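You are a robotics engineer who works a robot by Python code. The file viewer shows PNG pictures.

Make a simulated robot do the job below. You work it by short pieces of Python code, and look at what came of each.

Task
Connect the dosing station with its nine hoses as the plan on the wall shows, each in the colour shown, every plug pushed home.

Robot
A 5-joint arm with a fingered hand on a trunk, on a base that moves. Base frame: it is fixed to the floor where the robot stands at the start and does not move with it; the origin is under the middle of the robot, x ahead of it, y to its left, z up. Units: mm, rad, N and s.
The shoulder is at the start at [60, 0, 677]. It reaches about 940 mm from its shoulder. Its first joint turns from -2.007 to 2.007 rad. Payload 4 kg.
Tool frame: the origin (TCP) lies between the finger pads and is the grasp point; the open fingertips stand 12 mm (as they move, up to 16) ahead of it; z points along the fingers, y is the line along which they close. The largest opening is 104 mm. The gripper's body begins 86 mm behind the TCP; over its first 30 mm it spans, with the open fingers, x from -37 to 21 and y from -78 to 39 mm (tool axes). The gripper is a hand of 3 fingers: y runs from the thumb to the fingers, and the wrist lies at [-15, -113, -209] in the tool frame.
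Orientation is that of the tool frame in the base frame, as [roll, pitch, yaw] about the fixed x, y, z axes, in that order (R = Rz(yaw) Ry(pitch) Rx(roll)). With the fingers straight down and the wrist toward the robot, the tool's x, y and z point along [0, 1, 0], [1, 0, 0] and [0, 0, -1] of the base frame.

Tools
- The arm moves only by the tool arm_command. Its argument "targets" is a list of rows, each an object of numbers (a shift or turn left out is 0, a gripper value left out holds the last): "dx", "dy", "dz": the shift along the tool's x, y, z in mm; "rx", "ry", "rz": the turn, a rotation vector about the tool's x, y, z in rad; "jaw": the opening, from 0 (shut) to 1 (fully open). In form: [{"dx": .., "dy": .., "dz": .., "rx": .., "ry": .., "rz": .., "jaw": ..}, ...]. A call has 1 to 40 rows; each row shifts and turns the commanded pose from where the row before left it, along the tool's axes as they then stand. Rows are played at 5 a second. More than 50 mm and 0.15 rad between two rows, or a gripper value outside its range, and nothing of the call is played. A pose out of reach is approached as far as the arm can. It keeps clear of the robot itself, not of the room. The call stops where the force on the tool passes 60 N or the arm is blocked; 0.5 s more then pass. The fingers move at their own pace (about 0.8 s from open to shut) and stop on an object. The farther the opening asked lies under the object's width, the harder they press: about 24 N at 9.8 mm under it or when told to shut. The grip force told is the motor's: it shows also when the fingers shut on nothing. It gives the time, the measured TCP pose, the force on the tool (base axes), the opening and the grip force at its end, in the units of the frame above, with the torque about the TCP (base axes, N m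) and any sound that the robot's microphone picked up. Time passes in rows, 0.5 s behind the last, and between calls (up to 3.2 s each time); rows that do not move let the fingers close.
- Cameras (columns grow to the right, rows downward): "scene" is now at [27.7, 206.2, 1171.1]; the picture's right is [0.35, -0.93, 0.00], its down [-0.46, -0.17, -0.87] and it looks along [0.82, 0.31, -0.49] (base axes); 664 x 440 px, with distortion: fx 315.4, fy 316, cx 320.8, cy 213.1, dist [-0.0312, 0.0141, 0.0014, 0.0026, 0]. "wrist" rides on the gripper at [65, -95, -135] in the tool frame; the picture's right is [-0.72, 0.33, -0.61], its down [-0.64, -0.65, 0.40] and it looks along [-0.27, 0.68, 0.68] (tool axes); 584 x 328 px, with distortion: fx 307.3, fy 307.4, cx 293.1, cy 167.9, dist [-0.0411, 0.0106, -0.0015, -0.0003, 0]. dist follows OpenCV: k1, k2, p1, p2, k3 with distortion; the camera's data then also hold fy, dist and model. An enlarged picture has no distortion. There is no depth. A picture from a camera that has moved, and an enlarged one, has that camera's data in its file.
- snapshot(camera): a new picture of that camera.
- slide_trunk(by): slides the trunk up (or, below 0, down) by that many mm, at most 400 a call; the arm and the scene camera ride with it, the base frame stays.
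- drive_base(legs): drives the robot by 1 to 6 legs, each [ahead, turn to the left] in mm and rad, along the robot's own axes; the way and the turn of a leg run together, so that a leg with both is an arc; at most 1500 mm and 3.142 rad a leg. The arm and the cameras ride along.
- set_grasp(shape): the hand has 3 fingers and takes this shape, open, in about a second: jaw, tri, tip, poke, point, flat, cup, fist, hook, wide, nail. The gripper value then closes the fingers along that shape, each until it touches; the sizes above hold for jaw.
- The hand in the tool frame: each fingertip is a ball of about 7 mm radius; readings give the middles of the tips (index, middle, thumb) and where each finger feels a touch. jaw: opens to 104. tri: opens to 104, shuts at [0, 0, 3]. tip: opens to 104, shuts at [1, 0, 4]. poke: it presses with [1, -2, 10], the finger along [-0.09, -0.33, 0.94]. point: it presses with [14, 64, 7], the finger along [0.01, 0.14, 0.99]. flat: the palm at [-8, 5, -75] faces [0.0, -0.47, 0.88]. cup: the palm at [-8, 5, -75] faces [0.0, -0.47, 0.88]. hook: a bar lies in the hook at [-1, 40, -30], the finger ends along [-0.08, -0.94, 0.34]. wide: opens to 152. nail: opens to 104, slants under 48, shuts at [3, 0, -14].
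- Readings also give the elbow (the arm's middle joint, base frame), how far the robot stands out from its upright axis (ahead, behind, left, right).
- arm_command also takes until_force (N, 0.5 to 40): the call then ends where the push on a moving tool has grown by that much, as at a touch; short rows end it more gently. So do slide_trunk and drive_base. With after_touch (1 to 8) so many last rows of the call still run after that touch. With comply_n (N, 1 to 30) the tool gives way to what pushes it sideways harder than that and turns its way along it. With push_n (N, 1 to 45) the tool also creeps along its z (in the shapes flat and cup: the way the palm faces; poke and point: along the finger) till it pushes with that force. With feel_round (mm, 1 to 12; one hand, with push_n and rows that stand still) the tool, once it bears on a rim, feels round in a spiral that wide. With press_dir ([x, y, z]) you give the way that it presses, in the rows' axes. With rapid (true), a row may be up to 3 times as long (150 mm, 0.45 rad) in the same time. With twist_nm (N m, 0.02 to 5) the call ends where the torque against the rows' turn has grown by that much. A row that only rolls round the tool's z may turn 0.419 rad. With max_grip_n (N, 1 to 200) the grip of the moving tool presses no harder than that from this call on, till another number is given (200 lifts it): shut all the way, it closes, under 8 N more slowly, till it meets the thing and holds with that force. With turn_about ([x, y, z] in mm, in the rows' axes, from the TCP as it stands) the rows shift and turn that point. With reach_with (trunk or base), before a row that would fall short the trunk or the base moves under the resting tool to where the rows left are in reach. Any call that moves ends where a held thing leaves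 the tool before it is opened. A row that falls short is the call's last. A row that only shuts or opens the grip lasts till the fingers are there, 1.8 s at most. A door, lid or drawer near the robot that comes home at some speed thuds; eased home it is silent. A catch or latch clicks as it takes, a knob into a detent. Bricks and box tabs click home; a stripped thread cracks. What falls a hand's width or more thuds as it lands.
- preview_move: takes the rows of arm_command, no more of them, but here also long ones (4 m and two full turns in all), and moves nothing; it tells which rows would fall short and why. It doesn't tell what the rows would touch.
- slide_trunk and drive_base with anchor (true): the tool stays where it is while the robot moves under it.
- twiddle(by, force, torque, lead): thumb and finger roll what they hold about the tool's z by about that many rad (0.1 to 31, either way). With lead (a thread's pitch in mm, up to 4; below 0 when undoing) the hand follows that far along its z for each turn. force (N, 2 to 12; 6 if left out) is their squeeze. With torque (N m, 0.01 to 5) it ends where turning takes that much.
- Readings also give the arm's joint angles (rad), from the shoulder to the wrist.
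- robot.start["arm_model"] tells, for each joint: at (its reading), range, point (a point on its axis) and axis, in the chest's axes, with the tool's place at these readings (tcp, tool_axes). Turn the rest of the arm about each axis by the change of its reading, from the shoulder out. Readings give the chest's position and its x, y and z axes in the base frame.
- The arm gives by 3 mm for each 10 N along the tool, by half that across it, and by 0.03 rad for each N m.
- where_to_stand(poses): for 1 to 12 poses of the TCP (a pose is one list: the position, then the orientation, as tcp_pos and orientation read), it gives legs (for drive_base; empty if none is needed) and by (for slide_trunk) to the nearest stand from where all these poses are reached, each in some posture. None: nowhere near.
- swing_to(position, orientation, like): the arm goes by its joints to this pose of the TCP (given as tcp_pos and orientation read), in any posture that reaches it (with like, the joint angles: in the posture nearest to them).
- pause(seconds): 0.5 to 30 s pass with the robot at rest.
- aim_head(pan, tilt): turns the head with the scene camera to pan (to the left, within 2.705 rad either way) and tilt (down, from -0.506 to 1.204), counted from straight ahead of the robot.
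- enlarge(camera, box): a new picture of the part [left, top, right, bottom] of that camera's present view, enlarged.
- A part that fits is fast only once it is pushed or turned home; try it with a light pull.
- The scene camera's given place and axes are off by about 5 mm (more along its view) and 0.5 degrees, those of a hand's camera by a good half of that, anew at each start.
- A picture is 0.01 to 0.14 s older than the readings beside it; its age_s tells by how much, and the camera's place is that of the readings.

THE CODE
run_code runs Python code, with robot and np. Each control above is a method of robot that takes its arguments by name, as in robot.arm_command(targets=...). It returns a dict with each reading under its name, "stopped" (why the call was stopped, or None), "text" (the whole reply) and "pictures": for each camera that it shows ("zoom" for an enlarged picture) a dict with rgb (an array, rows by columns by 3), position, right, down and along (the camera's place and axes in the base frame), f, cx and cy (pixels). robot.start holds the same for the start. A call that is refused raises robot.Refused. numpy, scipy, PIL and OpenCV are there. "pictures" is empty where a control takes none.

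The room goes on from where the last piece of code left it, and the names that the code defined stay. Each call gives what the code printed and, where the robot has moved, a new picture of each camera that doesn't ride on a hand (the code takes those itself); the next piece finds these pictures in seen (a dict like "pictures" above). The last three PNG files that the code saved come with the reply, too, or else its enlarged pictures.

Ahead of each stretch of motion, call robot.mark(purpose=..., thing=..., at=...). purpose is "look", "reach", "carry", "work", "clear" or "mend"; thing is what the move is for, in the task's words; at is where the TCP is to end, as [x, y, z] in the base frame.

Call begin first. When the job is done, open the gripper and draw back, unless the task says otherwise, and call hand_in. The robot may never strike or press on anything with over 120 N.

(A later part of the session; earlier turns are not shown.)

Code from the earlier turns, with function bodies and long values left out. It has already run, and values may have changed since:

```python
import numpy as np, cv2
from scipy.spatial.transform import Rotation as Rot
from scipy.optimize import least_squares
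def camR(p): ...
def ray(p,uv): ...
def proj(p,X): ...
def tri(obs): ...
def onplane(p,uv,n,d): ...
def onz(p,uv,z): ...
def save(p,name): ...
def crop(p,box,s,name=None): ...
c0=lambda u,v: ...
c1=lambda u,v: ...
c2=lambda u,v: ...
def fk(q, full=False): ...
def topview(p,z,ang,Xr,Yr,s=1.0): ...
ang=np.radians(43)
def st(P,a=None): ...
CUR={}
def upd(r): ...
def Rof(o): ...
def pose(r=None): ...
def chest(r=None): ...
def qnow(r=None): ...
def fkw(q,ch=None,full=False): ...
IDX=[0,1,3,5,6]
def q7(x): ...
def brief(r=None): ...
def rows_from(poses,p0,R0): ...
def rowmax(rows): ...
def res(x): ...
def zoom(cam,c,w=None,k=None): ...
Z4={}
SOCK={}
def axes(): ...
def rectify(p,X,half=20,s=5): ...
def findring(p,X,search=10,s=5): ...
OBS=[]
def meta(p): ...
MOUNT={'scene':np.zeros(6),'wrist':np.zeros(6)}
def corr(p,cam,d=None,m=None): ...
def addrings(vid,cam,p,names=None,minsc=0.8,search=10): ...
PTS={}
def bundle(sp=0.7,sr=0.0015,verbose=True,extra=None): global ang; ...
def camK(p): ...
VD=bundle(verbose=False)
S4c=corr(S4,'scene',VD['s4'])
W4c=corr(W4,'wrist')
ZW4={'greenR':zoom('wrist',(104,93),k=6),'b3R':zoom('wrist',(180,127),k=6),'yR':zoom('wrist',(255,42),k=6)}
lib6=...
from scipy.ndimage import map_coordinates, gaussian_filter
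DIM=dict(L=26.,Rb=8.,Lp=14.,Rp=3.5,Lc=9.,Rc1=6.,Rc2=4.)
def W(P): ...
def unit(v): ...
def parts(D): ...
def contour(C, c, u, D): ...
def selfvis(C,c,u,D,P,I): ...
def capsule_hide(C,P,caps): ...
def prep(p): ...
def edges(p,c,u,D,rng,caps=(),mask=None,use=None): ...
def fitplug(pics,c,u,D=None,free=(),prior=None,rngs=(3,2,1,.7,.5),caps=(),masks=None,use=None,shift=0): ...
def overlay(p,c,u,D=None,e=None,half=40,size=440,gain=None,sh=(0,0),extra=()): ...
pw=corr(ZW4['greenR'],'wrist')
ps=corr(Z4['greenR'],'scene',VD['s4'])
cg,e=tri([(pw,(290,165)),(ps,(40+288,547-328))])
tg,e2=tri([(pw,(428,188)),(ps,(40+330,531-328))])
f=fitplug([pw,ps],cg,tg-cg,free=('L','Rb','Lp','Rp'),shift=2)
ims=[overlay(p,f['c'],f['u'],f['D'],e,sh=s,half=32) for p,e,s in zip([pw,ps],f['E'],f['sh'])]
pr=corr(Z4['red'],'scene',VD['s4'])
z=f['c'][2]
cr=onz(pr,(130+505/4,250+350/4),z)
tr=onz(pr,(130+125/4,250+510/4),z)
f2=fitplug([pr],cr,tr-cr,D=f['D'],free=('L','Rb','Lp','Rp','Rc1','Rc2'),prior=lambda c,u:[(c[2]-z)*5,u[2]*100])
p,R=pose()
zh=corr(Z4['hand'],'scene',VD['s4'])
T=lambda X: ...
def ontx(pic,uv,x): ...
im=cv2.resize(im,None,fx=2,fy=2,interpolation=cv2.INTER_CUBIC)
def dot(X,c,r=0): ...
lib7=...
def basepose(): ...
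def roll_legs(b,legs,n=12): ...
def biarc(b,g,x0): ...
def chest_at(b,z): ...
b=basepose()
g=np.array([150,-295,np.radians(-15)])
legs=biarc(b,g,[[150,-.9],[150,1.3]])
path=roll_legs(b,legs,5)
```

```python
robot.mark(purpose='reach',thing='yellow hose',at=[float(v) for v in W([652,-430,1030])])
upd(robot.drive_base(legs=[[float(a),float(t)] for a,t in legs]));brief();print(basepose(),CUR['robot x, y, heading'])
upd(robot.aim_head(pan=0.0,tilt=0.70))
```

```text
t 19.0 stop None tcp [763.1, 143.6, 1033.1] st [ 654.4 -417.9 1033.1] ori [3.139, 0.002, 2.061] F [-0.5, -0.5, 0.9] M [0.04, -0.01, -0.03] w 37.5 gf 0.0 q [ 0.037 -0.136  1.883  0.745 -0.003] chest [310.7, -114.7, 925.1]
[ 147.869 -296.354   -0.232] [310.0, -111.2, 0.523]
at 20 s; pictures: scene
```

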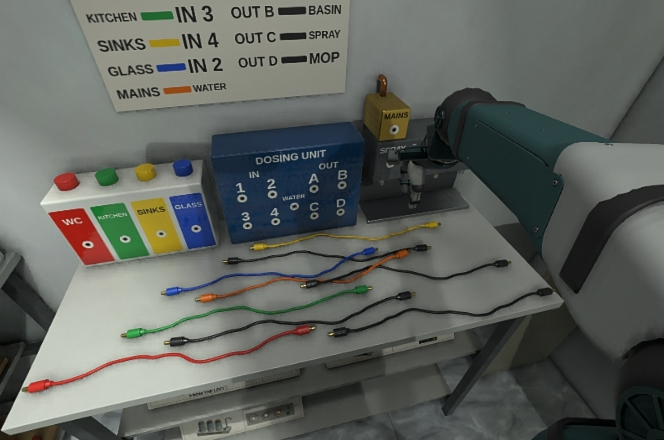

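```python
S5=seen['scene']
def zoomat(cam,X,k=6,ref=None):
    ref=ref or robot.snapshot(camera=cam)['pictures'][cam]
    return zoom(cam,proj(corr(ref,cam),X)+.5,k=k)
Z5={}
for nm,X,k in [('b',(SOCK['KITCHEN']+SOCK['SINKS'])/2,4),('d',SOCK['WATER'],5),('m',SOCK['MAINS']-[0,0,30],6)]:
    Z5[nm]=zoomat('scene',X,k,S5);print(addrings('s5','scene',Z5[nm]))
W5=robot.snapshot(camera='wrist')['pictures']['wrist']
print(addrings('w5','wrist',W5))
ZW5=zoomat('wrist',SOCK['D'],3,W5);print(addrings('w5','wrist',ZW5))
VD=bundle()
crop(W5,[0,0,584,328],2,'a.png')
```

```text
['WC', 'KITCHEN', 'SINKS', 'GLASS']
['1', '2', '3', '4', 'WATER', 'A', 'B', 'C', 'D']
['MAINS']
['B', 'C', 'D', 'MAINS', 'SPRAY']
['C', 'D']
ang 43.15682981108389 cost 7.99685573306018 n 125
scene [ 0.336  2.881 -6.563  3.641  0.629 -4.599] +- [1.812 1.321 1.416 1.867 1.697 1.406]
wrist [-1.212 -1.165 -0.628 -2.022 -1.826 -2.145] +- [1.54  1.547 1.572 2.284 2.204 1.996]
s0 [-0.13  -0.013 -0.033 -0.11  -0.375 -0.056] rms 0.23
s1 [ 0.249  0.035 -0.045 -0.12  -0.243 -0.376] rms 0.12
s3 [ 0.112  0.135  0.056  0.478 -0.33   0.153] rms 0.16
s4 [ 0.062 -0.052  0.042 -0.107 -0.036 -0.128] rms 0.2
s5 [-0.235 -0.241  0.023 -0.156  0.578  0.073] rms 0.11
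w0 [-0.064 -0.049 -0.022 -0.08   0.216  0.042] rms 0.19
w5 [ 0.007  0.184 -0.02  -0.398  0.114  0.18 ] rms 0.29
WC [811.9 271.1 894.8] [1.5 2.2 1.7]
KITCHEN [811.8 191.1 894.8] [1.5 2.  1.7]
SINKS [811.9 111.1 894.8] [1.5 1.9 1.7]
GLASS [811.9  31.1 894.8] [1.5 1.8 1.7]
1 [811.9 -88.9 964.8] [1.6 1.8 1.6]
2 [ 811.9 -158.9  964.8] [1.6 1.7 1.6]
3 [811.9 -88.9 879.8] [1.6 1.8 1.8]
4 [ 811.9 -158.8  879.8] [1.6 1.7 1.8]
WATER [ 811.9 -208.7  919.9] [1.7 1.7 1.7]
A [ 811.9 -258.7  964.8] [1.7 1.7 1.6]
B [ 811.8 -328.7  964.8] [1.8 1.7 1.7]
C [ 811.8 -258.7  879.8] [1.7 1.7 1.8]
D [ 812.  -328.7  879.8] [1.8 1.7 1.8]
MAINS [ 811.7 -443.5 1097.7] [2.1 1.7 1.6]
SPRAY [ 811.9 -448.6 1009.7] [2.  1.7 1.7]
FOAM [ 811.8 -528.5 1009.7] [2.2 1.8 1.7]
MOP [ 811.9 -608.4 1009.7] [2.4 1.9 1.7]
BASIN [ 811.9 -688.2 1009.7] [2.6 1.9 1.7]
at 20 s; pictures: a.png
```

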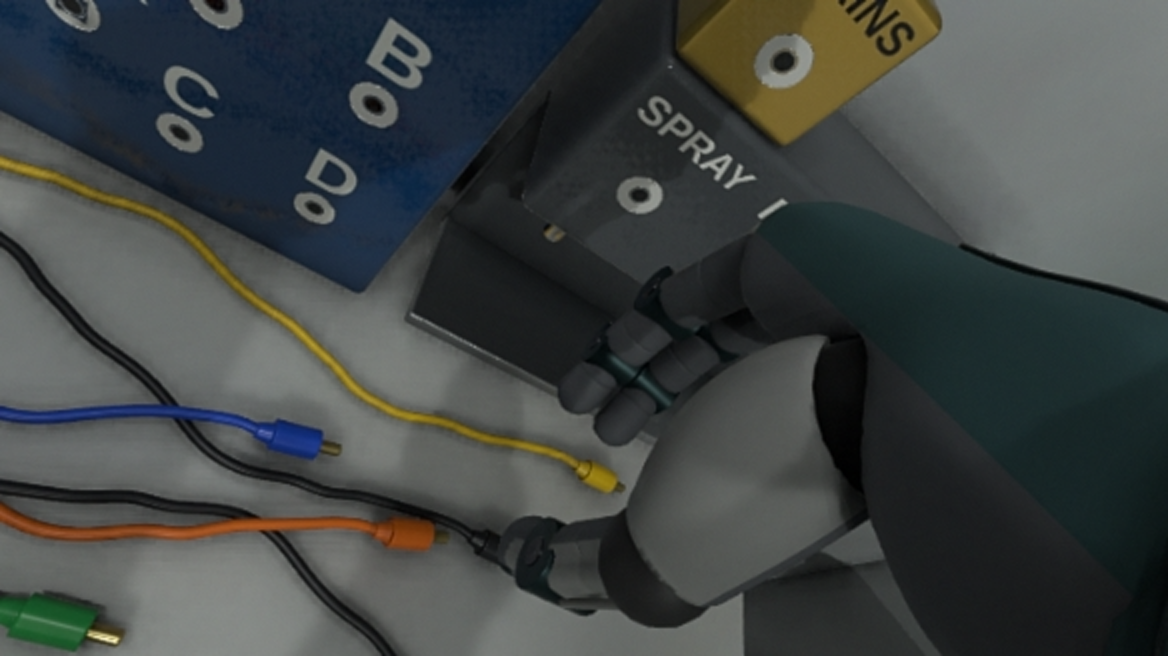

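```python
lib8='''
GRID={'WC':(480,85),'KITCHEN':(400,85),'SINKS':(320,85),'GLASS':(240,85),'1':(120,155),'2':(50,155),'3':(120,70),'4':(50,70),'WATER':(0,110),'A':(-50,155),'B':(-120,155),'C':(-50,70),'D':(-120,70),'MAINS':(-235,288),'SPRAY':(-240,200),'FOAM':(-320,200),'MOP':(-400,200),'BASIN':(-480,200)}
def gridprior(g):
    o=g('WATER');return np.concatenate([(g(k)-o-[0,v[0],v[1]-110])/.2 for k,v in GRID.items()])
def ZT(): return SOCK['WATER'][2]-110
def snap(cam): return robot.snapshot(camera=cam)['pictures'][cam]
def top(p=None,name='top.png',Xr=(470,850),Yr=(-800,380),s=1.15,cam='scene',z=None):
    p=corr(p or snap(cam),cam);im=topview(p,z or ZT()+8.4,ang,Xr,Yr,s).copy()
    im=(255*(im/255.)**.8).astype(np.uint8);stp=100 if s<2 else 20
    for X in range(-(-Xr[0]//(stp//2))*(stp//2),Xr[1],stp//2):
        y=int(round((Xr[1]-X)*s));cv2.line(im,(0,y),(8,y),(0,0,255),1)
        if X%stp==0: cv2.putText(im,str(X),(10,y+4),0,.4,(0,0,255),1)
    for Y in range(-(-Yr[0]//stp)*stp,Yr[1],stp):
        x=int(round((Yr[1]-Y)*s));cv2.putText(im,str(Y),(x-14,im.shape[0]-4),0,.4,(0,0,255),1)
        for X in range(-(-Xr[0]//stp)*stp,Xr[1],stp): cv2.drawMarker(im,(x,int(round((Xr[1]-X)*s))),(0,0,255),cv2.MARKER_CROSS,5,1)
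    if name: save(im,name)
    return im
def udir(deg): return W([np.cos(np.radians(deg)),np.sin(np.radians(deg)),0])
def uinfo(u):
    s=st(u);return 'az %.1f el %.1f'%(np.degrees(np.arctan2(s[1],s[0])),np.degrees(np.arcsin(s[2])))
def tableprior(dz=0,sz=.3,su=.02):
    return lambda c,u:[(c[2]-ZT()-8.4-dz)/sz,u[2]/su]
def multifit(pics,c,u,prior,d=4,da=12,**kw):
    best=None;l=unit(np.cross([0,0,1],u))
    for dc,a in [(0*u,0),(d*u,0),(-d*u,0),(d*l,0),(-d*l,0),(0*u,da),(0*u,-da)]:
        f=fitplug(pics,c+dc,Rot.from_euler('z',a,degrees=True).apply(u),prior=prior,**kw)
        if best is None or sum(f['inl'])>sum(best['inl']): best=f
        if min(best['inl'])>100: break
    return best
def showfit(pics,f,name='fit.png',half=36,extra=()):
    im=np.hstack([overlay(p,f['c'],f['u'],f['D'],e,sh=s,half=half,extra=extra) for p,e,s in zip(pics,f['E'],f['sh'])])
    if name: save(im,name)
    return im
def measure(X,Y,az,cams=('scene',),dz=0,sz=.3,su=.02,name='fit.png',**kw):
    c=W([X,Y,ZT()+8.4+dz]);pics=[corr(zoomat(cam,c,6 if cam=='scene' else 4),cam) for cam in cams]
    f=multifit(pics,c,udir(az),tableprior(dz,sz,su),**kw);f['pics']=pics
    print('plug',st(f['c']).round(1),uinfo(f['u']),f['inl'],f['sh'].round(1).tolist());f['im']=showfit(pics,f,name);return f
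'''
exec(lib8)
VD=bundle(verbose=False,extra=gridprior);print(MOUNT,np.degrees(ang),st(SOCK['WATER']),ZT())
top(S5)
fy=measure(778,-595,-88,name=None)
fw=measure(778,-595,-88,cams=('wrist',),name=None)
fb=measure(778,-595,-88,cams=('scene','wrist'),sz=20,name=None,shift=1)
save(np.hstack([fy['im'],fw['im']]),'fit.png')
```

```text
{'scene': array([-0.009,  2.969, -6.7  ,  0.003,  0.001, -0.005]), 'wrist': array([-1.224, -1.267, -0.444, -0.002, -0.002, -0.002])} 43.19354087769452 [ 811.911 -209.221  919.464] 809.4636940612651
plug [ 773.1 -586.6  817.8] az -90.7 el -1.9 [110] [[0.0, 0.0]]
plug [ 772.2 -597.3  817.9] az -85.5 el -6.6 [33] [[0.0, 0.0]]
plug [ 778.6 -591.2  812.3] az -90.9 el -1.5 [109, 25] [[-0.2, 0.2], [1.4, -0.0]]
at 20 s; pictures: top.png, fit.png
```

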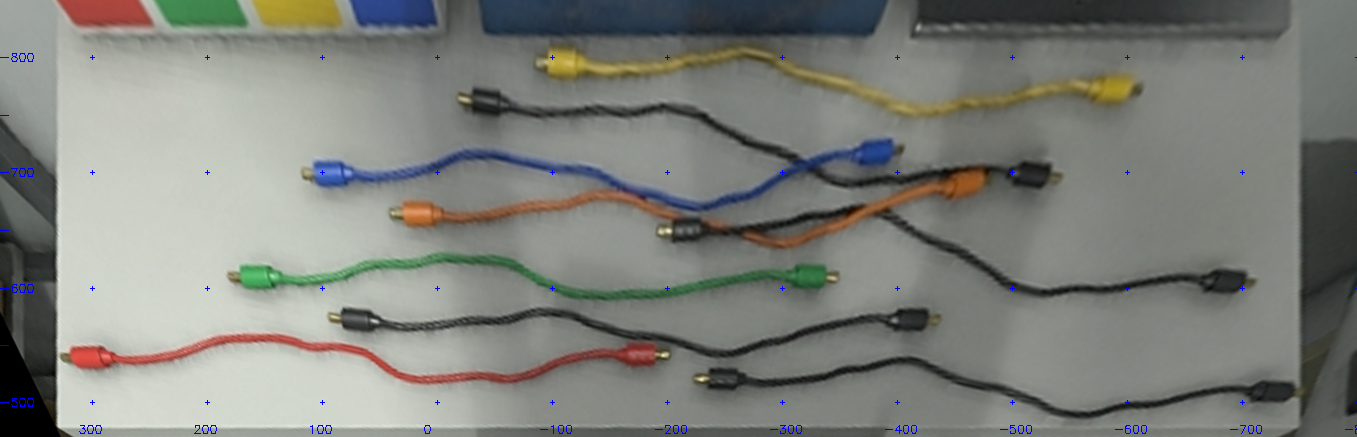

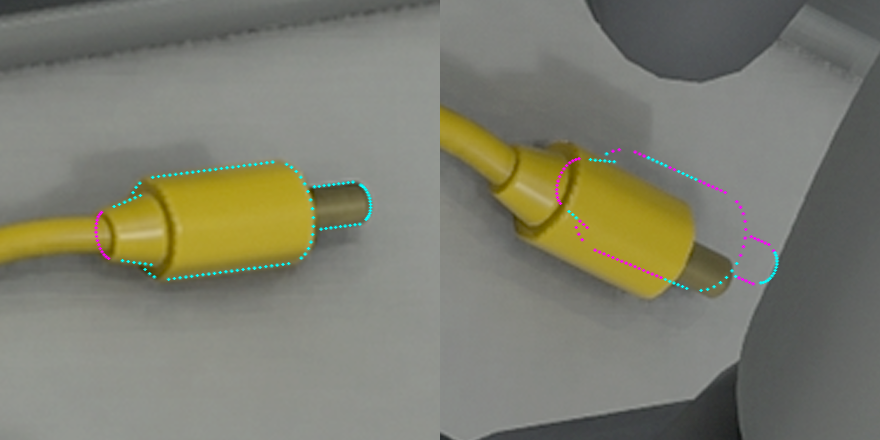

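```python
ims=[]
for nm,(X,Y,az) in dict(yR=(773,-586.6,-90),bR=(718,-381,-85),gR=(611,-323,-90)).items():
    a=measure(X,Y,az,name=None);s=st(a['c'])
    b=measure(s[0],s[1],np.degrees(np.arctan2(*st(a['u'])[[1,0]])),cams=('wrist',),name=None)
    X3,e=tri([(a['pics'][0],proj(a['pics'][0],a['c'])),(b['pics'][0],proj(b['pics'][0],b['c']))]);print(nm,st(X3),e)
    ims.append(np.vstack([a['im'],b['im']]))
    if nm=='yR': fy,fw=a,b
save(np.hstack(ims),'fit.png')
```

```text
plug [ 772.9 -586.6  817.8] az -90.6 el -1.9 [110] [[0.0, 0.0]]
plug [ 768.2 -586.2  817.8] az -91.7 el -1.1 [104] [[0.0, 0.0]]
yR [ 762.112 -577.938  829.01 ] [array([ 0., -0.]), array([-0., -0.])]
plug [ 718.1 -381.1  817.8] az -79.8 el -4.9 [109] [[0.0, 0.0]]
plug [ 713.  -378.6  814.7] az -80.3 el -4.8 [109] [[0.0, 0.0]]
bR [ 707.451 -376.218  829.833] [array([0.7, 0.2]), array([-0.6, -0.8])]
plug [ 606.5 -321.7  822.5] az -88.7 el -3.6 [116] [[0.0, 0.0]]
plug [ 602.4 -320.   825.2] az -91.7 el 2.6 [111] [[0.0, 0.0]]
gR [ 602.27  -319.905  828.49 ] [array([0.5, 0.1]), array([-0.6, -0.6])]
at 20 s; pictures: fit.png
```

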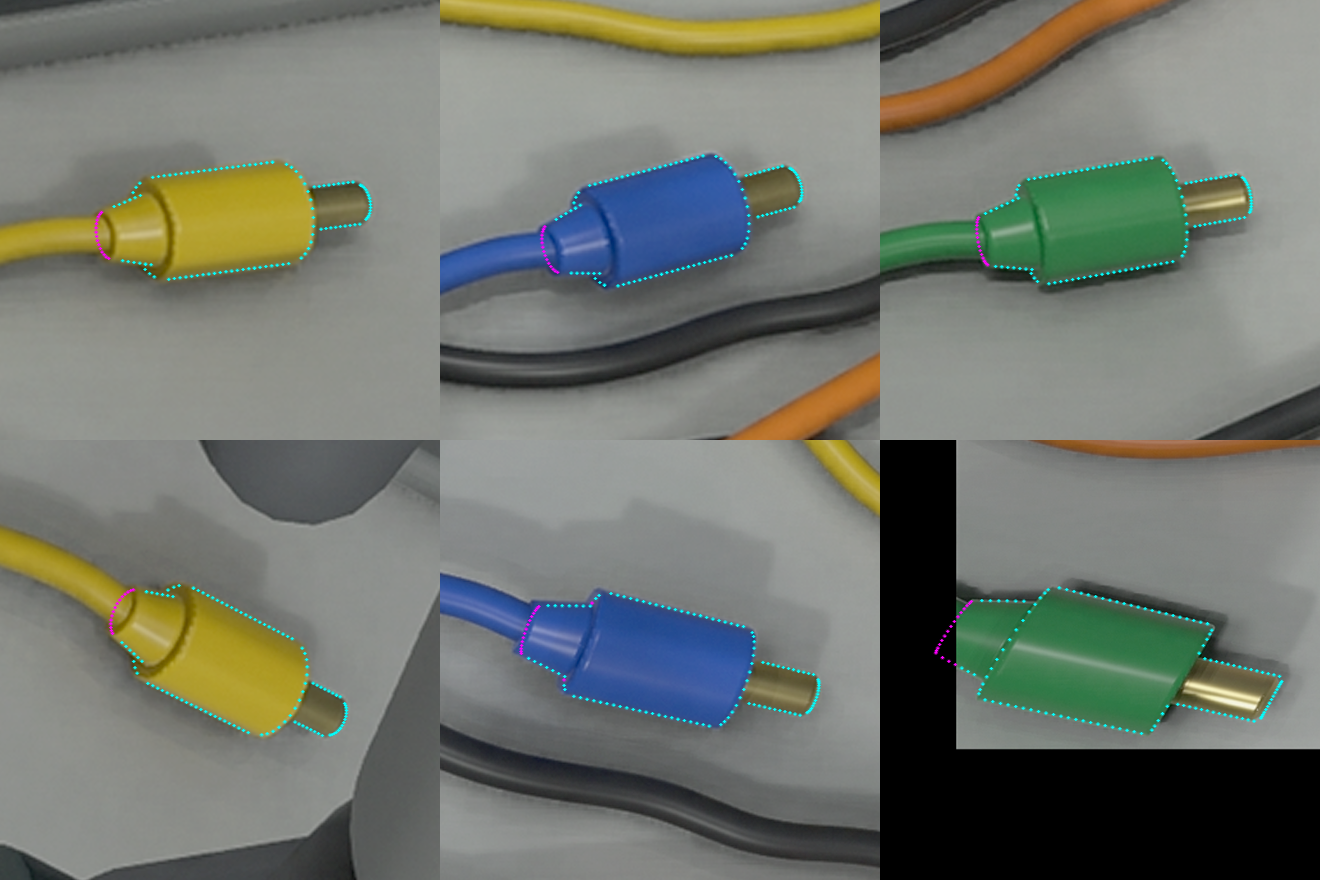

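```python
src=lib6.replace("r.append((((proj(p,P)+s-e['tg'])*e['n']).sum(1)*e['w']/max(.6,.15*e['ppm'])/max(1,rng))[e['ok']])",
 "z=(((proj(p,P)+s-e['tg'])*e['n']).sum(1)*e['w']/max(.6,.15*e['ppm'])/max(1,rng))[e['ok']];r.append(.6*np.sign(z)*np.sqrt(np.log1p(z*z)))").replace(",loss='cauchy')",")")
assert src!=lib6
D_=dict(DIM);lib6=src;exec(lib6);DIM.update(D_)
def ZT(): return SOCK['WATER'][2]-100
S5c=corr(S5,'scene')
old=dict(yL=(795,-109,90),yR=(773,-587,-90),k1L=(762,-43,90),k1R=(698,-517,-90),bL=(698,93,90),bR=(718,-381,-80),oL=(664,14,90),oR=(692,-459,-80),k2L=(650,-218,90),k2R=(606,-687,-90),gL=(611,157,90),gR=(611,-323,-90),k3L=(573,70,90),k3R=(572,-412,-90),rL=(540,304,90),rR=(542,-176,-90),k4L=(521,-250,90),k4R=(509,-726,-90))
PL={}
for k,(X,Y,az) in old.items():
    s=st(onz(S5c,proj(S5c,W([X,Y,817.9])),ZT()+8.4));print(k,end=' ')
    PL[k]=measure(s[0],s[1],az,name=None)
ims=[cv2.resize(f['im'],(220,220),interpolation=cv2.INTER_AREA) for f in PL.values()]
save(np.vstack([np.hstack(ims[i*6:i*6+6]) for i in range(3)]),'fit.png')
```

```text
yL plug [ 785.  -109.1  827.8] az 86.2 el -1.1 [102] [[0.0, 0.0]]
yR plug [ 763.5 -578.6  827.8] az -90.2 el -2.2 [110] [[0.0, 0.0]]
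k1L plug [751.8 -44.6 827.8] az 81.0 el -1.9 [99] [[0.0, 0.0]]
k1R plug [ 689.8 -510.1  827.8] az -94.4 el -2.2 [113] [[0.0, 0.0]]
bL plug [690.8  88.7 827.8] az 88.7 el -2.9 [116] [[0.0, 0.0]]
bR plug [ 709.3 -376.6  827.8] az -81.3 el -2.6 [99] [[0.0, 0.0]]
oL plug [656.5  13.5 827.8] az 87.9 el -2.3 [113] [[0.0, 0.0]]
oR plug [ 682.  -452.6  827.8] az -78.4 el -1.3 [88] [[0.0, 0.0]]
k2L plug [ 642.8 -214.9  827.8] az 92.1 el -0.9 [95] [[0.0, 0.0]]
k2R plug [ 598.8 -675.   827.8] az -91.9 el -1.7 [85] [[0.0, 0.0]]
gL plug [602.7 151.2 827.8] az 87.9 el -3.0 [113] [[0.0, 0.0]]
gR plug [ 602.9 -319.8  827.8] az -89.5 el -2.3 [114] [[0.0, 0.0]]
k3L plug [565.8  65.6 827.8] az 83.1 el -2.9 [112] [[0.0, 0.0]]
k3R plug [ 566.  -406.3  827.8] az -87.9 el -2.5 [90] [[0.0, 0.0]]
rL plug [534.  294.2 827.8] az 88.9 el -2.1 [105] [[0.0, 0.0]]
rR plug [ 536.1 -176.   827.8] az -89.0 el -1.2 [103] [[0.0, 0.0]]
k4L plug [ 515.4 -246.3  827.8] az 88.2 el -0.6 [102] [[0.0, 0.0]]
k4R plug [ 504.6 -715.6  827.8] az -90.3 el -1.2 [79] [[0.0, 0.0]]
at 20 s; pictures: fit.png
```

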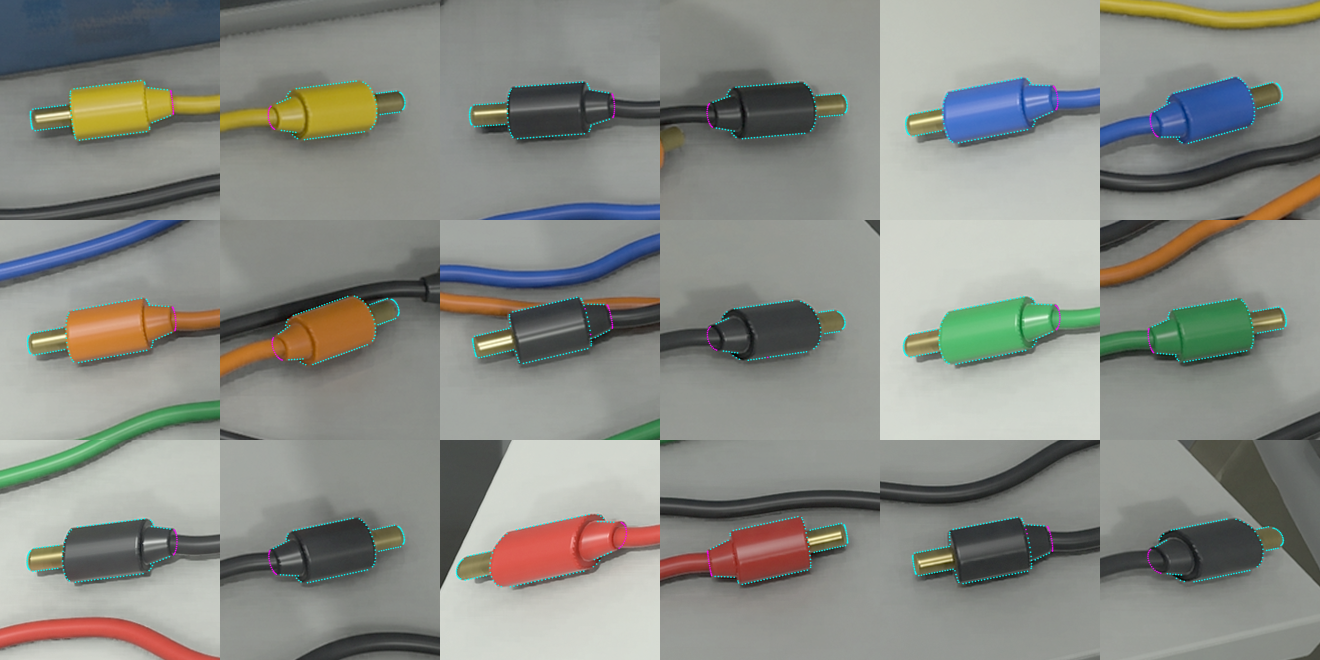

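```python
lib9='''
from scipy.interpolate import BSpline
_Z=fk(np.zeros(7),True)
def fkf(x):
    # fast model, chest frame: pose, elbow, wrist
    def Ry(a): c,s=np.cos(a),np.sin(a);return np.array([[c,0,s],[0,1,0],[-s,0,c]])
    def Rz(a): c,s=np.cos(a),np.sin(a);return np.array([[c,-s,0],[s,c,0],[0,0,1]])
    p0,R0,P=_Z;A=Rz(-x[0]);S=np.array([60,0,0.1]);k=np.array([1,0,1.])
    e=S+A@Ry(x[1])@((P[3]-S)*k);w=e+A@Ry(x[1]+x[2])@((P[5]-P[3])*k)
    B=A@Ry(x[1]+x[2]+x[3])@Rz(x[4])
    return w+B@(p0-P[5]),B@R0,e,w
def FK(x,ch=None):
    c,Rc=ch or chest();p,R,e,w=fkf(x);return c+Rc@p,Rc@R
LO=np.array([-1.48,-.30,.06,-1.98,-2.97]);HI=np.array([1.93,2.69,2.55,1.98,2.97])
def solve(res,x0):
    s=least_squares(res,np.array(x0,float),method='lm');return s.x,np.abs(s.fun).max()
def inlim(x): return bool(((x>LO)&(x<HI)).all())
def ik_s(s,x0,ch=None):
    ch=ch or chest()
    x,e=solve(lambda x:np.r_[FK(x,ch)[0]-s[:3],200*(x[1:4].sum()-s[3]),200*(x[4]-s[4])],x0)
    assert e<.05,('ik',s,e);return x
def s_of(x,ch=None): return np.r_[FK(x,ch)[0],x[1:4].sum(),x[4]]
def seed(P,ch,q7_):
    d=ch[1].T@(P-ch[0])-[60,0,0];return np.array([-np.arctan2(d[1],d[0]),.4,1.4,.8,q7_])
def ik_plug(ct,ut,c,u,x0=None,ch=None):
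    ch=ch or chest()
    if x0 is None: x0=seed(c,ch,-np.sign(ut[0])*1.5*ROLLSIGN)
    def res(x):
        p,R=FK(x,ch);return np.r_[p+R@ct-c,200*(R@ut-u)]
    return solve(res,x0)
ROLLSIGN=1
FI=np.array([5.4,0,4.5]);FM=np.array([-10.5,0,4.5]);FT=np.array([-.5,0,3.4])
def grasp(c,u,rho=None,delta=0,front=7.8,gap=.8,ch=None,opening=29,zt=None):
    # delta (deg): the hand is turned by that much about the upright against the plug
    ch=ch or chest();uh=Rot.from_euler('z',delta,degrees=True).apply(unit([u[0],u[1],0]))
    rad=c-(ch[0]+ch[1]@[60,0,0]);s=np.sign(np.cross(rad,uh)[2])
    rho=np.radians((9 if s>0 else 5) if rho is None else rho)
    yh=s*np.cross(uh,[0,0,1.]);y=yh*np.cos(rho)+np.array([0,0,np.sin(rho)]);F=FI if s>0 else FM
    yt=np.array([0,opening/2+6.5,0]);zt=ZT() if zt is None else zt
    def res(x):
        p,R=FK(x,ch);low=min((p+R@t)[2] for t in(FI+yt,FM+yt,FT-yt))
        m=p+R@[0,0,0.];k=(c[2]-m[2]);d=np.cross(y,uh)*s;d*=-np.sign(d[2])
        return np.r_[200*(R[:,1]-y),(p-c)@y,(p+R@F-c)@uh-(12-front),low-7-gap-zt]
    x,e=solve(res,seed(c,ch,0));p,R=FK(x,ch);ut=R.T@uh;ct=R.T@(c-p)
    d=np.cross(ut,[0,1,0]);d*=-np.sign(d[2])
    return dict(x=x,err=e,s=s,ut=ut,ct=ct,beta=np.degrees(np.arcsin(ut[2])),h=[round(float((t-ct)@d),1) for t in(FI,FM,FT)],ax=[round(float((t-ct)@ut),1) for t in(FI,FM,FT)],ok=inlim(x) and e<.05)
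def handcaps(w):
    yt=w/2+6.5;k=25-yt;C=[]
    for dx in(0,-16):
        o=np.array([dx,0,0.]);t=np.array([5.4,yt,4.5])+o;d=np.array([6,30-.7*k,-12])+o;pp=np.array([7,44-.55*k,-30])+o;m=np.array([10,30,-68])+o
        C+=[('tip',t,t,7.),('dist',(t+d)/2,d,7.8),('mid',d,pp,8.5),('prox',pp,m,9.5)]
    t=np.array([-.5,-yt,3.4]);ip=np.array([-1,-39+.75*k,-18.6]);m=np.array([-1,-41+.45*k,-48]);b=np.array([0,-35,-90.])
    C+=[('ttip',t,t,7.),('tdist',(t+ip)/2,ip,9.),('tprox',ip,m,11.),('thenar',m+(b-m)*.15,b,18.)]
    A=np.array
    C+=[('palm',A([-2,14,-84.]),A([-8,-30,-115.]),26.),('wrist',A([-15,-65,-145.]),A([-15,-113,-209.]),48.),('cam',A([67,-99,-140.]),A([67,-99,-140.]),17.),('brk',A([60,-99,-140.]),A([15,-85,-150.]),8.)]
    return C
DONE={}
def envboxes():
    X=st(SOCK['WATER'])[0];z=ZT()
    return {'table':([480,-745,700],[1000,325,z]),'bottles':([X,-9,z],[930,311,1045]),'unit':([X,-375,z],[930,-42,1080]),'disp':([X,-728,963],[930,-408,1062]),'tray':([X,-728,z],[930,-408,z+12]),'mains':([X,-476,1060],[930,-409,1146]),'wall':([900,-1300,0],[1000,1000,3000])}
def clearance(x,w,ch=None,skip=(),extra=()):
    ch=ch or chest();p,R=FK(x,ch);_,_,e,wr=fkf(x);e=ch[0]+ch[1]@e;wr=ch[0]+ch[1]@wr
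    caps=[(n,p+R@a,p+R@b,r) for n,a,b,r in handcaps(w)]+[('fore',e,wr,52.)]+list(extra)
    t=np.linspace(0,1,9)[:,None];P=st(np.vstack([a+(b-a)*t for n,a,b,r in caps]));rr=np.repeat([c[3] for c in caps],9);nm=np.repeat([c[0] for c in caps],9)
    out={}
    for k,(lo,hi) in envboxes().items():
        q=np.maximum(np.array(lo)-P,P-np.array(hi));d=np.linalg.norm(np.maximum(q,0),axis=1)+np.minimum(q.max(1),0)-rr
        d=np.where(np.isin(nm,skip),1e3,d);out[k]=(d.min(),nm[d.argmin()])
    for k in DONE:
        S=st(SOCK[k]);ax=S[0]-P[:,0];r=np.hypot(P[:,1]-S[1],P[:,2]-S[2])
        d=np.minimum(np.hypot(np.maximum(ax-24,0),np.maximum(r-8.4,0)),np.hypot(np.maximum(ax-34,0),np.maximum(r-5,0)))-rr;out['plug '+k]=(d.min(),nm[d.argmin()])
    return out
def clr(xs,w,lim=15,**kw):
    xs=np.atleast_2d(xs);best={}
    for i,x in enumerate(xs):
        for k,(d,n) in clearance(x,w,**kw).items():
            if d<best.get(k,(lim,))[0]: best[k]=(round(float(d),1),str(n),i)
    return best
def timed(S,x0,v=42,wv=.13,ch=None,slow_end=1.,slow_start=1.):
    # S: dense states; gives joint rows with an eased speed
    ch=ch or chest();X=[];x=x0
    for s in S: x=ik_s(s,x,ch);X.append(x)
    X=np.array(X);PR=[FK(x,ch) for x in X]
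    dp=np.array([np.linalg.norm(b[0]-a[0]) for a,b in zip(PR,PR[1:])]);dr=np.array([Rot.from_matrix(a[1].T@b[1]).magnitude() for a,b in zip(PR,PR[1:])])
    m=np.maximum(np.maximum(dp/v,dr/wv),1e-9);L=np.r_[0,np.cumsum(m)];mid=(L[1:]+L[:-1])/2
    sp=np.minimum(1,np.minimum(np.sqrt(2*.3*slow_start*mid),np.sqrt(2*.22*slow_end*(L[-1]-mid))));T=np.r_[0,np.cumsum(m/np.maximum(sp,1e-3))]
    N=max(int(np.ceil(T[-1])),1);tt=np.linspace(0,T[-1],N+1)[1:];out=[]
    for t in tt:
        s=np.array([np.interp(t,T,S[:,j]) for j in range(5)]);out.append(ik_s(s,X[min(np.searchsorted(T,t),len(X)-1)],ch))
    return np.array(out)
def curve(ctrl,n=70):
    ctrl=np.array(ctrl,float);k=min(2,len(ctrl)-1);kn=np.r_[np.zeros(k),np.linspace(0,1,len(ctrl)-k+1),np.ones(k)]
    return BSpline(kn,ctrl,k)((1-np.cos(np.linspace(0,np.pi,n)))/2)
def xnow():
    # joints that fit both the joint readings and the measured pose
    p,R=pose();q=qnow()[IDX];ch=chest()
    def res(x):
        a,B=FK(x,ch);return np.r_[(a-p)/.6,Rot.from_matrix(R.T@B).as_rotvec()/.002,(x-q)/.002]
    return solve(res,q)[0]
def mkrows(X,x0,jaw=None):
    ch=chest();rows=rows_from([FK(x,ch) for x in X],*FK(x0,ch))
    if jaw is not None:
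        for r,j in zip(rows,np.broadcast_to(jaw,len(rows))): r['jaw']=float(np.clip(j/104,0,1))
    return rows
def run(rows,check=True,**kw):
    for i in range(0,len(rows),40):
        part=rows[i:i+40]
        if check:
            pv=robot.preview_move(targets=[{k:v for k,v in r.items()} for r in part])['text']
            assert 'every row is in reach' in pv,pv
        r=upd(robot.arm_command(targets=part,**kw))
        if r['stopped']: break
    brief()
    for l in r['text'].split('\\n'):
        if any(k in l for k in('touch','sound','hear','click','feel','short','mean','slid','left the')): print('  >',l)
    return r
def mark(purpose,thing,at): robot.mark(purpose=purpose,thing=thing,at=[float(round(v,1)) for v in at])
def rollof(x,ch=None):
    R=FK(x,ch)[1];y=st(R[:,1]);return np.degrees(np.arctan2(-y[2],abs(y[1])))
def sock_pose(k,ct,ut,d,x0=None,ch=None,off=np.zeros(3),u=None):
    # d: gap between the plug's shoulder and the face
    n=axes()[0];u=n if u is None else u
    return ik_plug(ct,ut,SOCK[k]+off-n*d-u*12,u,x0,ch)
'''
exec(lib9)
x=xnow();print(x,FK(x)[0],pose()[0],np.abs(fkf([.3,.2,1,.5,.7])[0]-fk(q7([.3,.2,1,.5,.7]))[0]).max())
for nm,dl,so in [('bL',0,'GLASS'),('bL',11,'GLASS'),('yR',0,'SINKS'),('yR',4,'SINKS'),('k1L',5,'C'),('oL',7,'WATER')]:
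    g=grasp(PL[nm]['c']+[0,0,.7],PL[nm]['u'],delta=dl);print(nm,dl,g,clr(g['x'],29))
    for sg in (1,-1):
        xs,e=sock_pose(so,g['ct'],g['ut'],0,x0=seed(SOCK[so],chest(),sg*1.5))
        if xs[1:4].sum()<np.pi and e<.1: print('   ',xs,round(e,3),inlim(xs),'roll',rollof(xs).round(),clr(xs,17))
```

```text
[ 0.037 -0.136  1.882  0.745 -0.002] [ 763.478  143.627 1032.799] [ 763.2  143.5 1033.1] 0.0650014555343148
bL 0 {'x': array([-0.86 ,  0.435,  2.037, -0.377,  0.847]), 'err': np.float64(2.9309887850104133e-13), 's': np.float64(1.0), 'ut': array([ 0.754, -0.   ,  0.657]), 'ct': array([-1.643,  0.   ,  6.19 ]), 'beta': np.float64(41.06297960199412), 'h': [5.9, -4.5, 2.9], 'ax': [4.2, -7.8, -1.0], 'ok': np.True_} {'table': (0.7, 'tip', 0)}
    [-0.745  0.46   1.653  0.382  2.668] 0.0 True roll 65.0 {'bottles': (0.8, 'tip', 0)}
    [-0.813  1.218  1.442 -1.982 -1.789] 0.0 False roll -21.0 {'table': (-105.3, 'wrist', 0), 'bottles': (0.8, 'tip', 0)}
bL 11 {'x': array([-0.866,  0.426,  1.93 , -0.126,  0.588]), 'err': np.float64(2.964567302640434e-13), 's': np.float64(1.0), 'ut': array([ 0.896, -0.   ,  0.444]), 'ct': array([-0.026, -0.   ,  5.988]), 'beta': np.float64(26.371113085606396), 'h': [3.7, -3.3, 2.1], 'ax': [4.2, -10.0, -1.6], 'ok': np.True_} {'table': (0.8, 'ttip', 0)}
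    [-0.731  0.548  1.404  0.774  2.398] 0.0 True roll 52.0 {'bottles': (0.8, 'tip', 0), 'unit': (1.3, 'cam', 0)}
    [-0.814  1.411  1.101 -2.073 -1.91 ] 0.0 False roll -26.0 {'table': (-98.4, 'wrist', 0), 'bottles': (0.8, 'tip', 0)}
yR 0 {'x': array([ 0.198,  0.423,  1.844,  0.058, -0.542]), 'err': np.float64(1.1368683772161603e-13), 's': np.float64(-1.0), 'ut': array([-0.926,  0.   ,  0.378]), 'ct': array([-5.341,  0.   ,  6.028]), 'beta': np.float64(22.186106931196836), 'h': [-2.6, 3.4, 0.6], 'ax': [-10.5, 4.2, -5.5], 'ok': np.True_} {'table': (0.8, 'ttip', 0)}
    [-0.803  1.535  0.812 -1.98   0.727] 0.0 False roll -51.0 {'table': (-110.0, 'fore', 0), 'bottles': (0.7, 'tip', 0)}
    [-0.891  1.004  0.529  1.217 -1.114] 0.0 True roll 25.0 {'bottles': (0.7, 'tip', 0)}
yR 4 {'x': array([ 0.194,  0.415,  1.874,  0.003, -0.629]), 'err': np.float64(1.3322676295501878e-13), 's': np.float64(-1.0), 'ut': array([-0.896,  0.   ,  0.443]), 'ct': array([-4.938, -0.   ,  6.271]), 'beta': np.float64(26.319086242144433), 'h': [-3.0, 4.1, 0.6], 'ax': [-10.1, 4.2, -5.3], 'ok': np.True_} {'table': (0.8, 'ttip', 0)}
    [-0.805  1.451  0.97  -1.986  0.663] 0.0 False roll -54.0 {'table': (-107.7, 'wrist', 0), 'bottles': (0.7, 'tip', 0)}
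    [-0.892  0.88   0.772  1.024 -1.145] 0.0 True roll 23.0 {'bottles': (0.7, 'tip', 0)}
k1L 5 {'x': array([-0.628,  0.378,  2.008, -0.157,  0.591]), 'err': np.float64(2.2737367544323206e-13), 's': np.float64(1.0), 'ut': array([0.895, 0.   , 0.446]), 'ct': array([-0.01 ,  0.   ,  5.939]), 'beta': np.float64(26.48690916303122), 'h': [3.7, -3.4, 2.1], 'ax': [4.2, -10.0, -1.6], 'ok': np.True_} {'table': (0.8, 'ttip', 0)}
    [-0.264  0.36   1.706  0.712  1.896] 0.0 True roll 41.0 {'unit': (0.2, 'cam', 0)}
    [-0.379  1.286  1.517 -2.434 -1.437] 0.0 False roll -37.0 {'table': (-95.2, 'fore', 0), 'unit': (0.8, 'tip', 0)}
oL 7 {'x': array([-0.793,  0.26 ,  2.195, -0.23 ,  0.602]), 'err': np.float64(1.3322676295501878e-13), 's': np.float64(1.0), 'ut': array([ 0.891, -0.   ,  0.455]), 'ct': array([-0.079,  0.   ,  5.994]), 'beta': np.float64(27.052170311217488), 'h': [3.8, -3.4, 2.1], 'ax': [4.2, -10.0, -1.6], 'ok': np.True_} {'table': (0.8, 'ttip', 0)}
    [-0.352  0.327  1.641  0.799  1.998] 0.0 True roll 43.0 {'unit': (0.8, 'tip', 0)}
    [-0.463  1.186  1.574 -2.377 -1.522] 0.0 False roll -35.0 {'table': (-107.0, 'wrist', 0), 'unit': (0.8, 'tip', 0)}
at 20 s; pictures: none, as the robot has not moved
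```

```python
ROLLSIGN=-1
def up(s,dz,dxy=(0,0)): return s+np.r_[W([dxy[0],dxy[1],dz]),0,0]
g=grasp(PL['bL']['c']+[0,0,.7],PL['bL']['u'],delta=8.5,opening=31);print(g)
x0=xnow();s0=s_of(x0);sg=s_of(g['x'])
mid=up(sg,170,(-30,-60))
X=timed(curve([s0,mid,up(sg,30)]),x0);print(len(X),clr(X,37,40),all(inlim(x) for x in X))
rows=mkrows(X,x0,np.linspace(36,31,len(X)));print(rowmax(rows))
mark('reach','blue hose, left plug',sg[:3])
run(rows)
print('err',FK(X[-1])[0]-pose()[0],CUR['fingertips'])
s=st(PL['bL']['c'])
fw=measure(s[0],s[1],88.7,cams=('wrist',),dz=1,sz=3,su=.1)
crop(snap('wrist'),[0,0,584,328],2,'a.png')
```

```text
{'x': array([-0.864,  0.425,  1.952, -0.171,  0.645]), 'err': np.float64(1.5543122344752192e-13), 's': np.float64(1.0), 'ut': array([ 0.872, -0.   ,  0.49 ]), 'ct': array([-0.316,  0.   ,  6.103]), 'beta': np.float64(29.308919677180263), 'h': [4.2, -3.6, 2.3], 'ax': [4.2, -9.7, -1.5], 'ok': np.True_}
17 {'table': (30.3, 'ttip', 16)} True
(np.float64(41.80065123098644), np.float64(0.06476144715189693))
t 24.0 stop None tcp [442.6, 536.3, 863.0] st [689.8  88.  863. ] ori [2.961, -0.506, 2.537] F [0.0, -0.6, -0.8] M [0.04, 0.02, -0.01] w 32.1 gf 0.0 q [-0.866  0.375  1.932 -0.101  0.648] chest [310.6, -114.7, 925.1]
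err [ 1.65  -1.133  0.882] [[5.4, 23.1, 3.3], [-10.3, 23.4, 4.7], [0.8, -24.5, 3.0]]
plug [689.9  90.3 826.8] az 88.8 el -3.4 [75] [[0.0, 0.0]]
at 24 s; pictures: scene, fit.png, a.png
```

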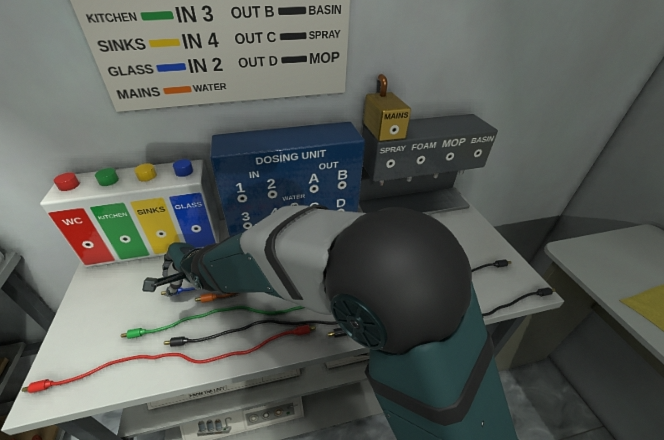

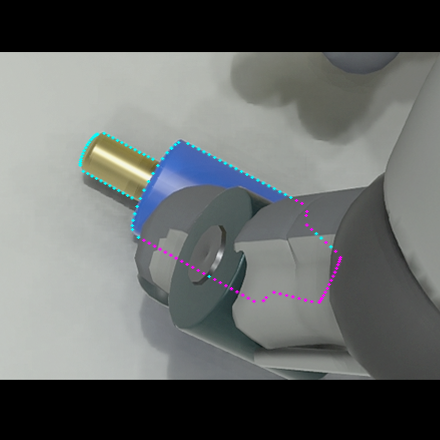

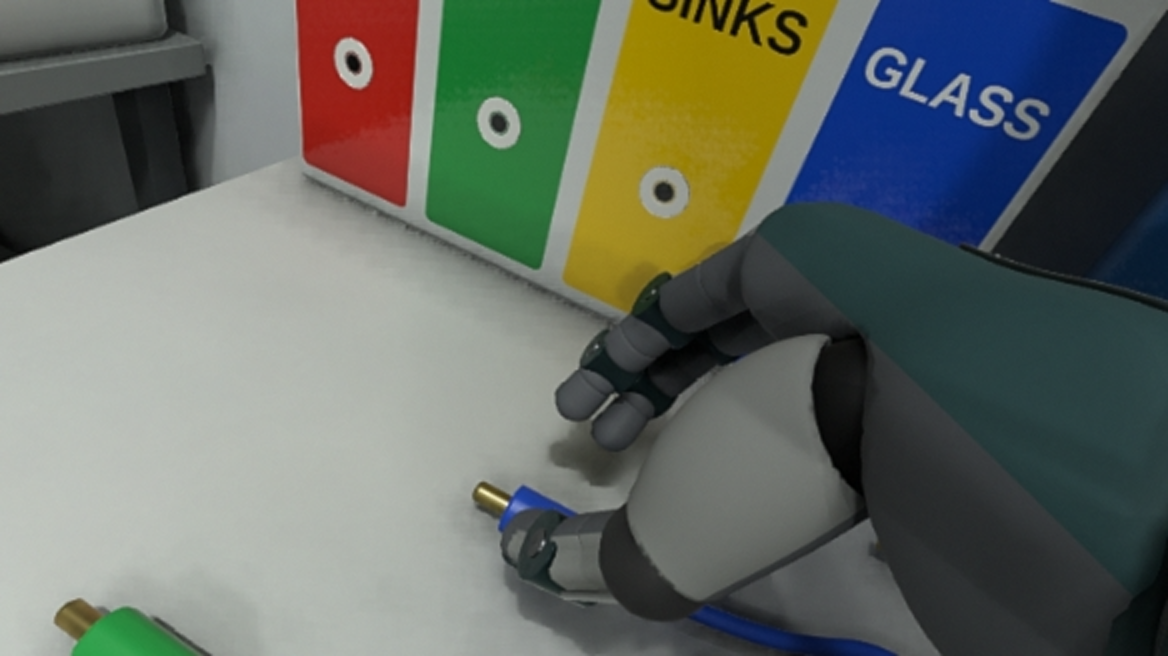

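```python
W6=snap('wrist');print(addrings('w6','wrist',W6))
for k in ['WC','SINKS']: print(addrings('w6','wrist',zoomat('wrist',SOCK[k],3,W6)))
def addpt(vid,cam,p,name,uv,sg,X): 
    OBS.append((vid,cam,meta(p),name,np.array(uv),sg));PTS.setdefault(name,np.array(X))
def raw(p,cam):
    # undo the mount correction of a picture
    m=MOUNT[cam];R=camR(p)@Rot.from_rotvec(m[3:]).as_matrix().T;q={k:v for k,v in p.items() if k not in('rgb','_im')}
    q.update(position=p['position']-R@m[:3],right=R[:,0],down=R[:,1],along=R[:,2]);return q
def addplug(vid,cam,f,name,i=0,s=19):
    X=f['c']+s*f['u'];p=f['pics'][i];addpt(vid,cam,raw(p,cam),name,proj(p,X)+f['sh'][i],.6,X)
addplug('w6','wrist',fw,'bLpin');addplug('s5','scene',PL['bL'],'bLpin')
VD=bundle(verbose=True,extra=gridprior)
```

```text
['WC', 'KITCHEN', 'SINKS']
['WC', 'KITCHEN']
['SINKS']
ang 43.241080460238095 cost 11.014467262183892 n 133
scene [ 0.582  2.582 -7.195  3.481  0.323 -5.376] +- [1.292 1.164 1.084 1.317 1.425 1.082]
wrist [-0.556 -1.518 -0.842 -2.596 -1.974 -3.163] +- [1.156 1.278 1.14  1.983 1.677 1.485]
s0 [-0.114 -0.041  0.009 -0.087 -0.169  0.003] rms 0.23
s1 [ 0.39   0.114  0.018  0.244 -0.307 -0.102] rms 0.13
s3 [ 0.054  0.04  -0.003 -0.017 -0.215  0.122] rms 0.15
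s4 [-0.002  0.016  0.055 -0.201 -0.095 -0.037] rms 0.2
s5 [-0.339 -0.303  0.091 -0.163  0.524  0.215] rms 0.15
w0 [-0.29   0.062 -0.085  0.006  0.798  0.815] rms 0.26
w5 [-0.165  0.277 -0.058 -0.051  0.422  0.361] rms 0.3
w6 [ 0.49  -0.167 -0.027 -0.95  -0.954 -0.76 ] rms 0.32
WC [811.5 270.2 895.1] [1.2 1.2 1.1]
KITCHEN [811.5 190.2 895.1] [1.2 1.2 1.1]
SINKS [811.5 110.2 895.1] [1.1 1.2 1.1]
GLASS [811.5  30.2 895.1] [1.1 1.3 1.1]
1 [811.5 -89.9 965.1] [1.1 1.3 1.1]
2 [ 811.5 -159.9  965.1] [1.  1.3 1.1]
3 [811.5 -89.8 880.1] [1.1 1.3 1.1]
4 [ 811.5 -159.8  880.1] [1.  1.3 1.1]
WATER [ 811.5 -209.8  920.1] [1.  1.3 1.1]
A [ 811.5 -259.8  965.1] [1.  1.4 1.1]
B [ 811.5 -329.8  965.1] [1.  1.4 1.1]
C [ 811.5 -259.8  880.1] [1.  1.4 1.1]
D [ 811.5 -329.9  880.1] [1.  1.4 1.1]
MAINS [ 811.5 -444.8 1098.1] [1.1 1.5 1.1]
SPRAY [ 811.5 -449.8 1010.1] [1.1 1.5 1.1]
FOAM [ 811.5 -529.8 1010.1] [1.1 1.5 1.1]
MOP [ 811.5 -609.8 1010.1] [1.1 1.6 1.1]
BASIN [ 811.5 -689.8 1010.1] [1.1 1.6 1.1]
bLpin [689.  106.6 828.8] [1.3 1.8 2.2]
at 24 s; pictures: 102_zoom.png, 103_zoom.png
```

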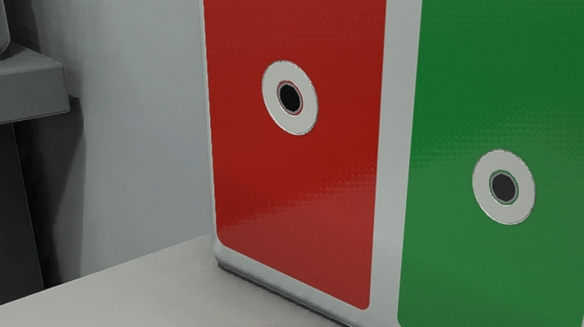

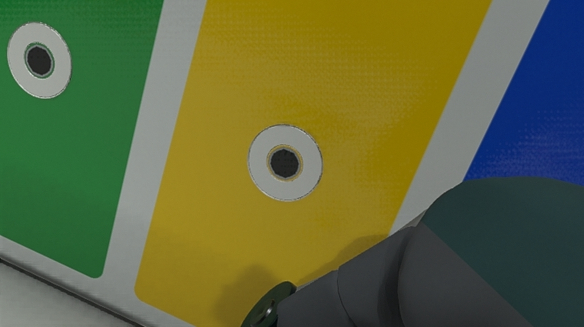

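```python
u=PL['bL']['u'];c=PTS['bLpin']-19*u
g=grasp(c,u,delta=8.5,opening=31,gap=0.3);print(st(c),g)
x0=xnow();sg=s_of(g['x'])
X=timed(curve([s_of(x0),sg],20),x0,v=8);print(len(X))
mark('reach','blue hose, left plug',sg[:3])
r=run(mkrows(X,x0),until_force=2.5)
print(r['text']);print('err',FK(X[-1])[0]-pose()[0])
p,R=pose();print([(p+R@t)[2].round(1) for t in CUR['fingertips']])
zw=corr(zoomat('wrist',c,3),'wrist');save(overlay(zw,c,u,half=40,size=660),'a.png')
```

```text
[688.511  87.639 829.807] {'x': array([-0.865,  0.42 ,  1.96 , -0.175,  0.646]), 'err': np.float64(1.780306166076311e-13), 's': np.float64(1.0), 'ut': array([ 0.871, -0.   ,  0.491]), 'ct': array([ 0.277, -0.   ,  5.037]), 'beta': np.float64(29.393395138755793), 'h': [3.0, -4.8, 1.0], 'ax': [4.2, -9.7, -1.5], 'ok': np.True_}
8
t 26.3 stop stopped in row 8: the force on the tool changed by as much as was asked; the commanded pose now lies on the row's line, as far along as the tool got tcp [443.4, 532.7, 836.6] st [687.9  84.3 836.6] ori [2.963, -0.506, 2.535] F [-0.3, 0.2, 0.9] M [-0.05, 0.03, 0.01] w 31.6 gf 0.0 q [-0.864  0.414  1.965 -0.171  0.648] chest [310.6, -114.7, 925.1]
  > touch: [-, -, [-4.5, -24.6, 10.4]]
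t: 26.3
tcp_pos: [443.4, 532.7, 836.6]
orientation: [2.963, -0.506, 2.535]
force: [-0.3, 0.2, 0.9]
wrist_torque: [-0.05, 0.03, 0.01]
width: 31.6
gripper_force: 0.0
shape: jaw
fingertips: [[5.4, 23.1, 3.3], [-10.3, 23.4, 4.7], [1.3, -22.9, 3.2]]
touch: [-, -, [-4.5, -24.6, 10.4]]
joint angles: [-0.864, 0.414, 0.0, 1.965, 0.0, -0.171, 0.648]
elbow: [392.1, 81.6, 1225.8]
joints allow a turn about the tool's z of: [0.0, 0.0]
trunk travel left (down, up): [-439.0, 551.0]
robot x, y, heading: [310.1, -111.2, 0.523]
stands out: [502.0, 286.0, 520.0, 326.0]
chest position: [310.6, -114.7, 925.1]
chest axes: [[0.8668, 0.4987, 0.0], [-0.4987, 0.8668, -0.0001], [-0.0001, 0.0001, 1.0]]
head pan, tilt: [0.0, 0.698]
stopped in row 8: the force on the tool changed by as much as was asked; the commanded pose now lies on the row's line, as far along as the tool got
err [-0.12   0.56  -2.593]
[np.float64(840.0), np.float64(831.2), np.float64(830.9)]
at 26 s; pictures: scene, a.png
```

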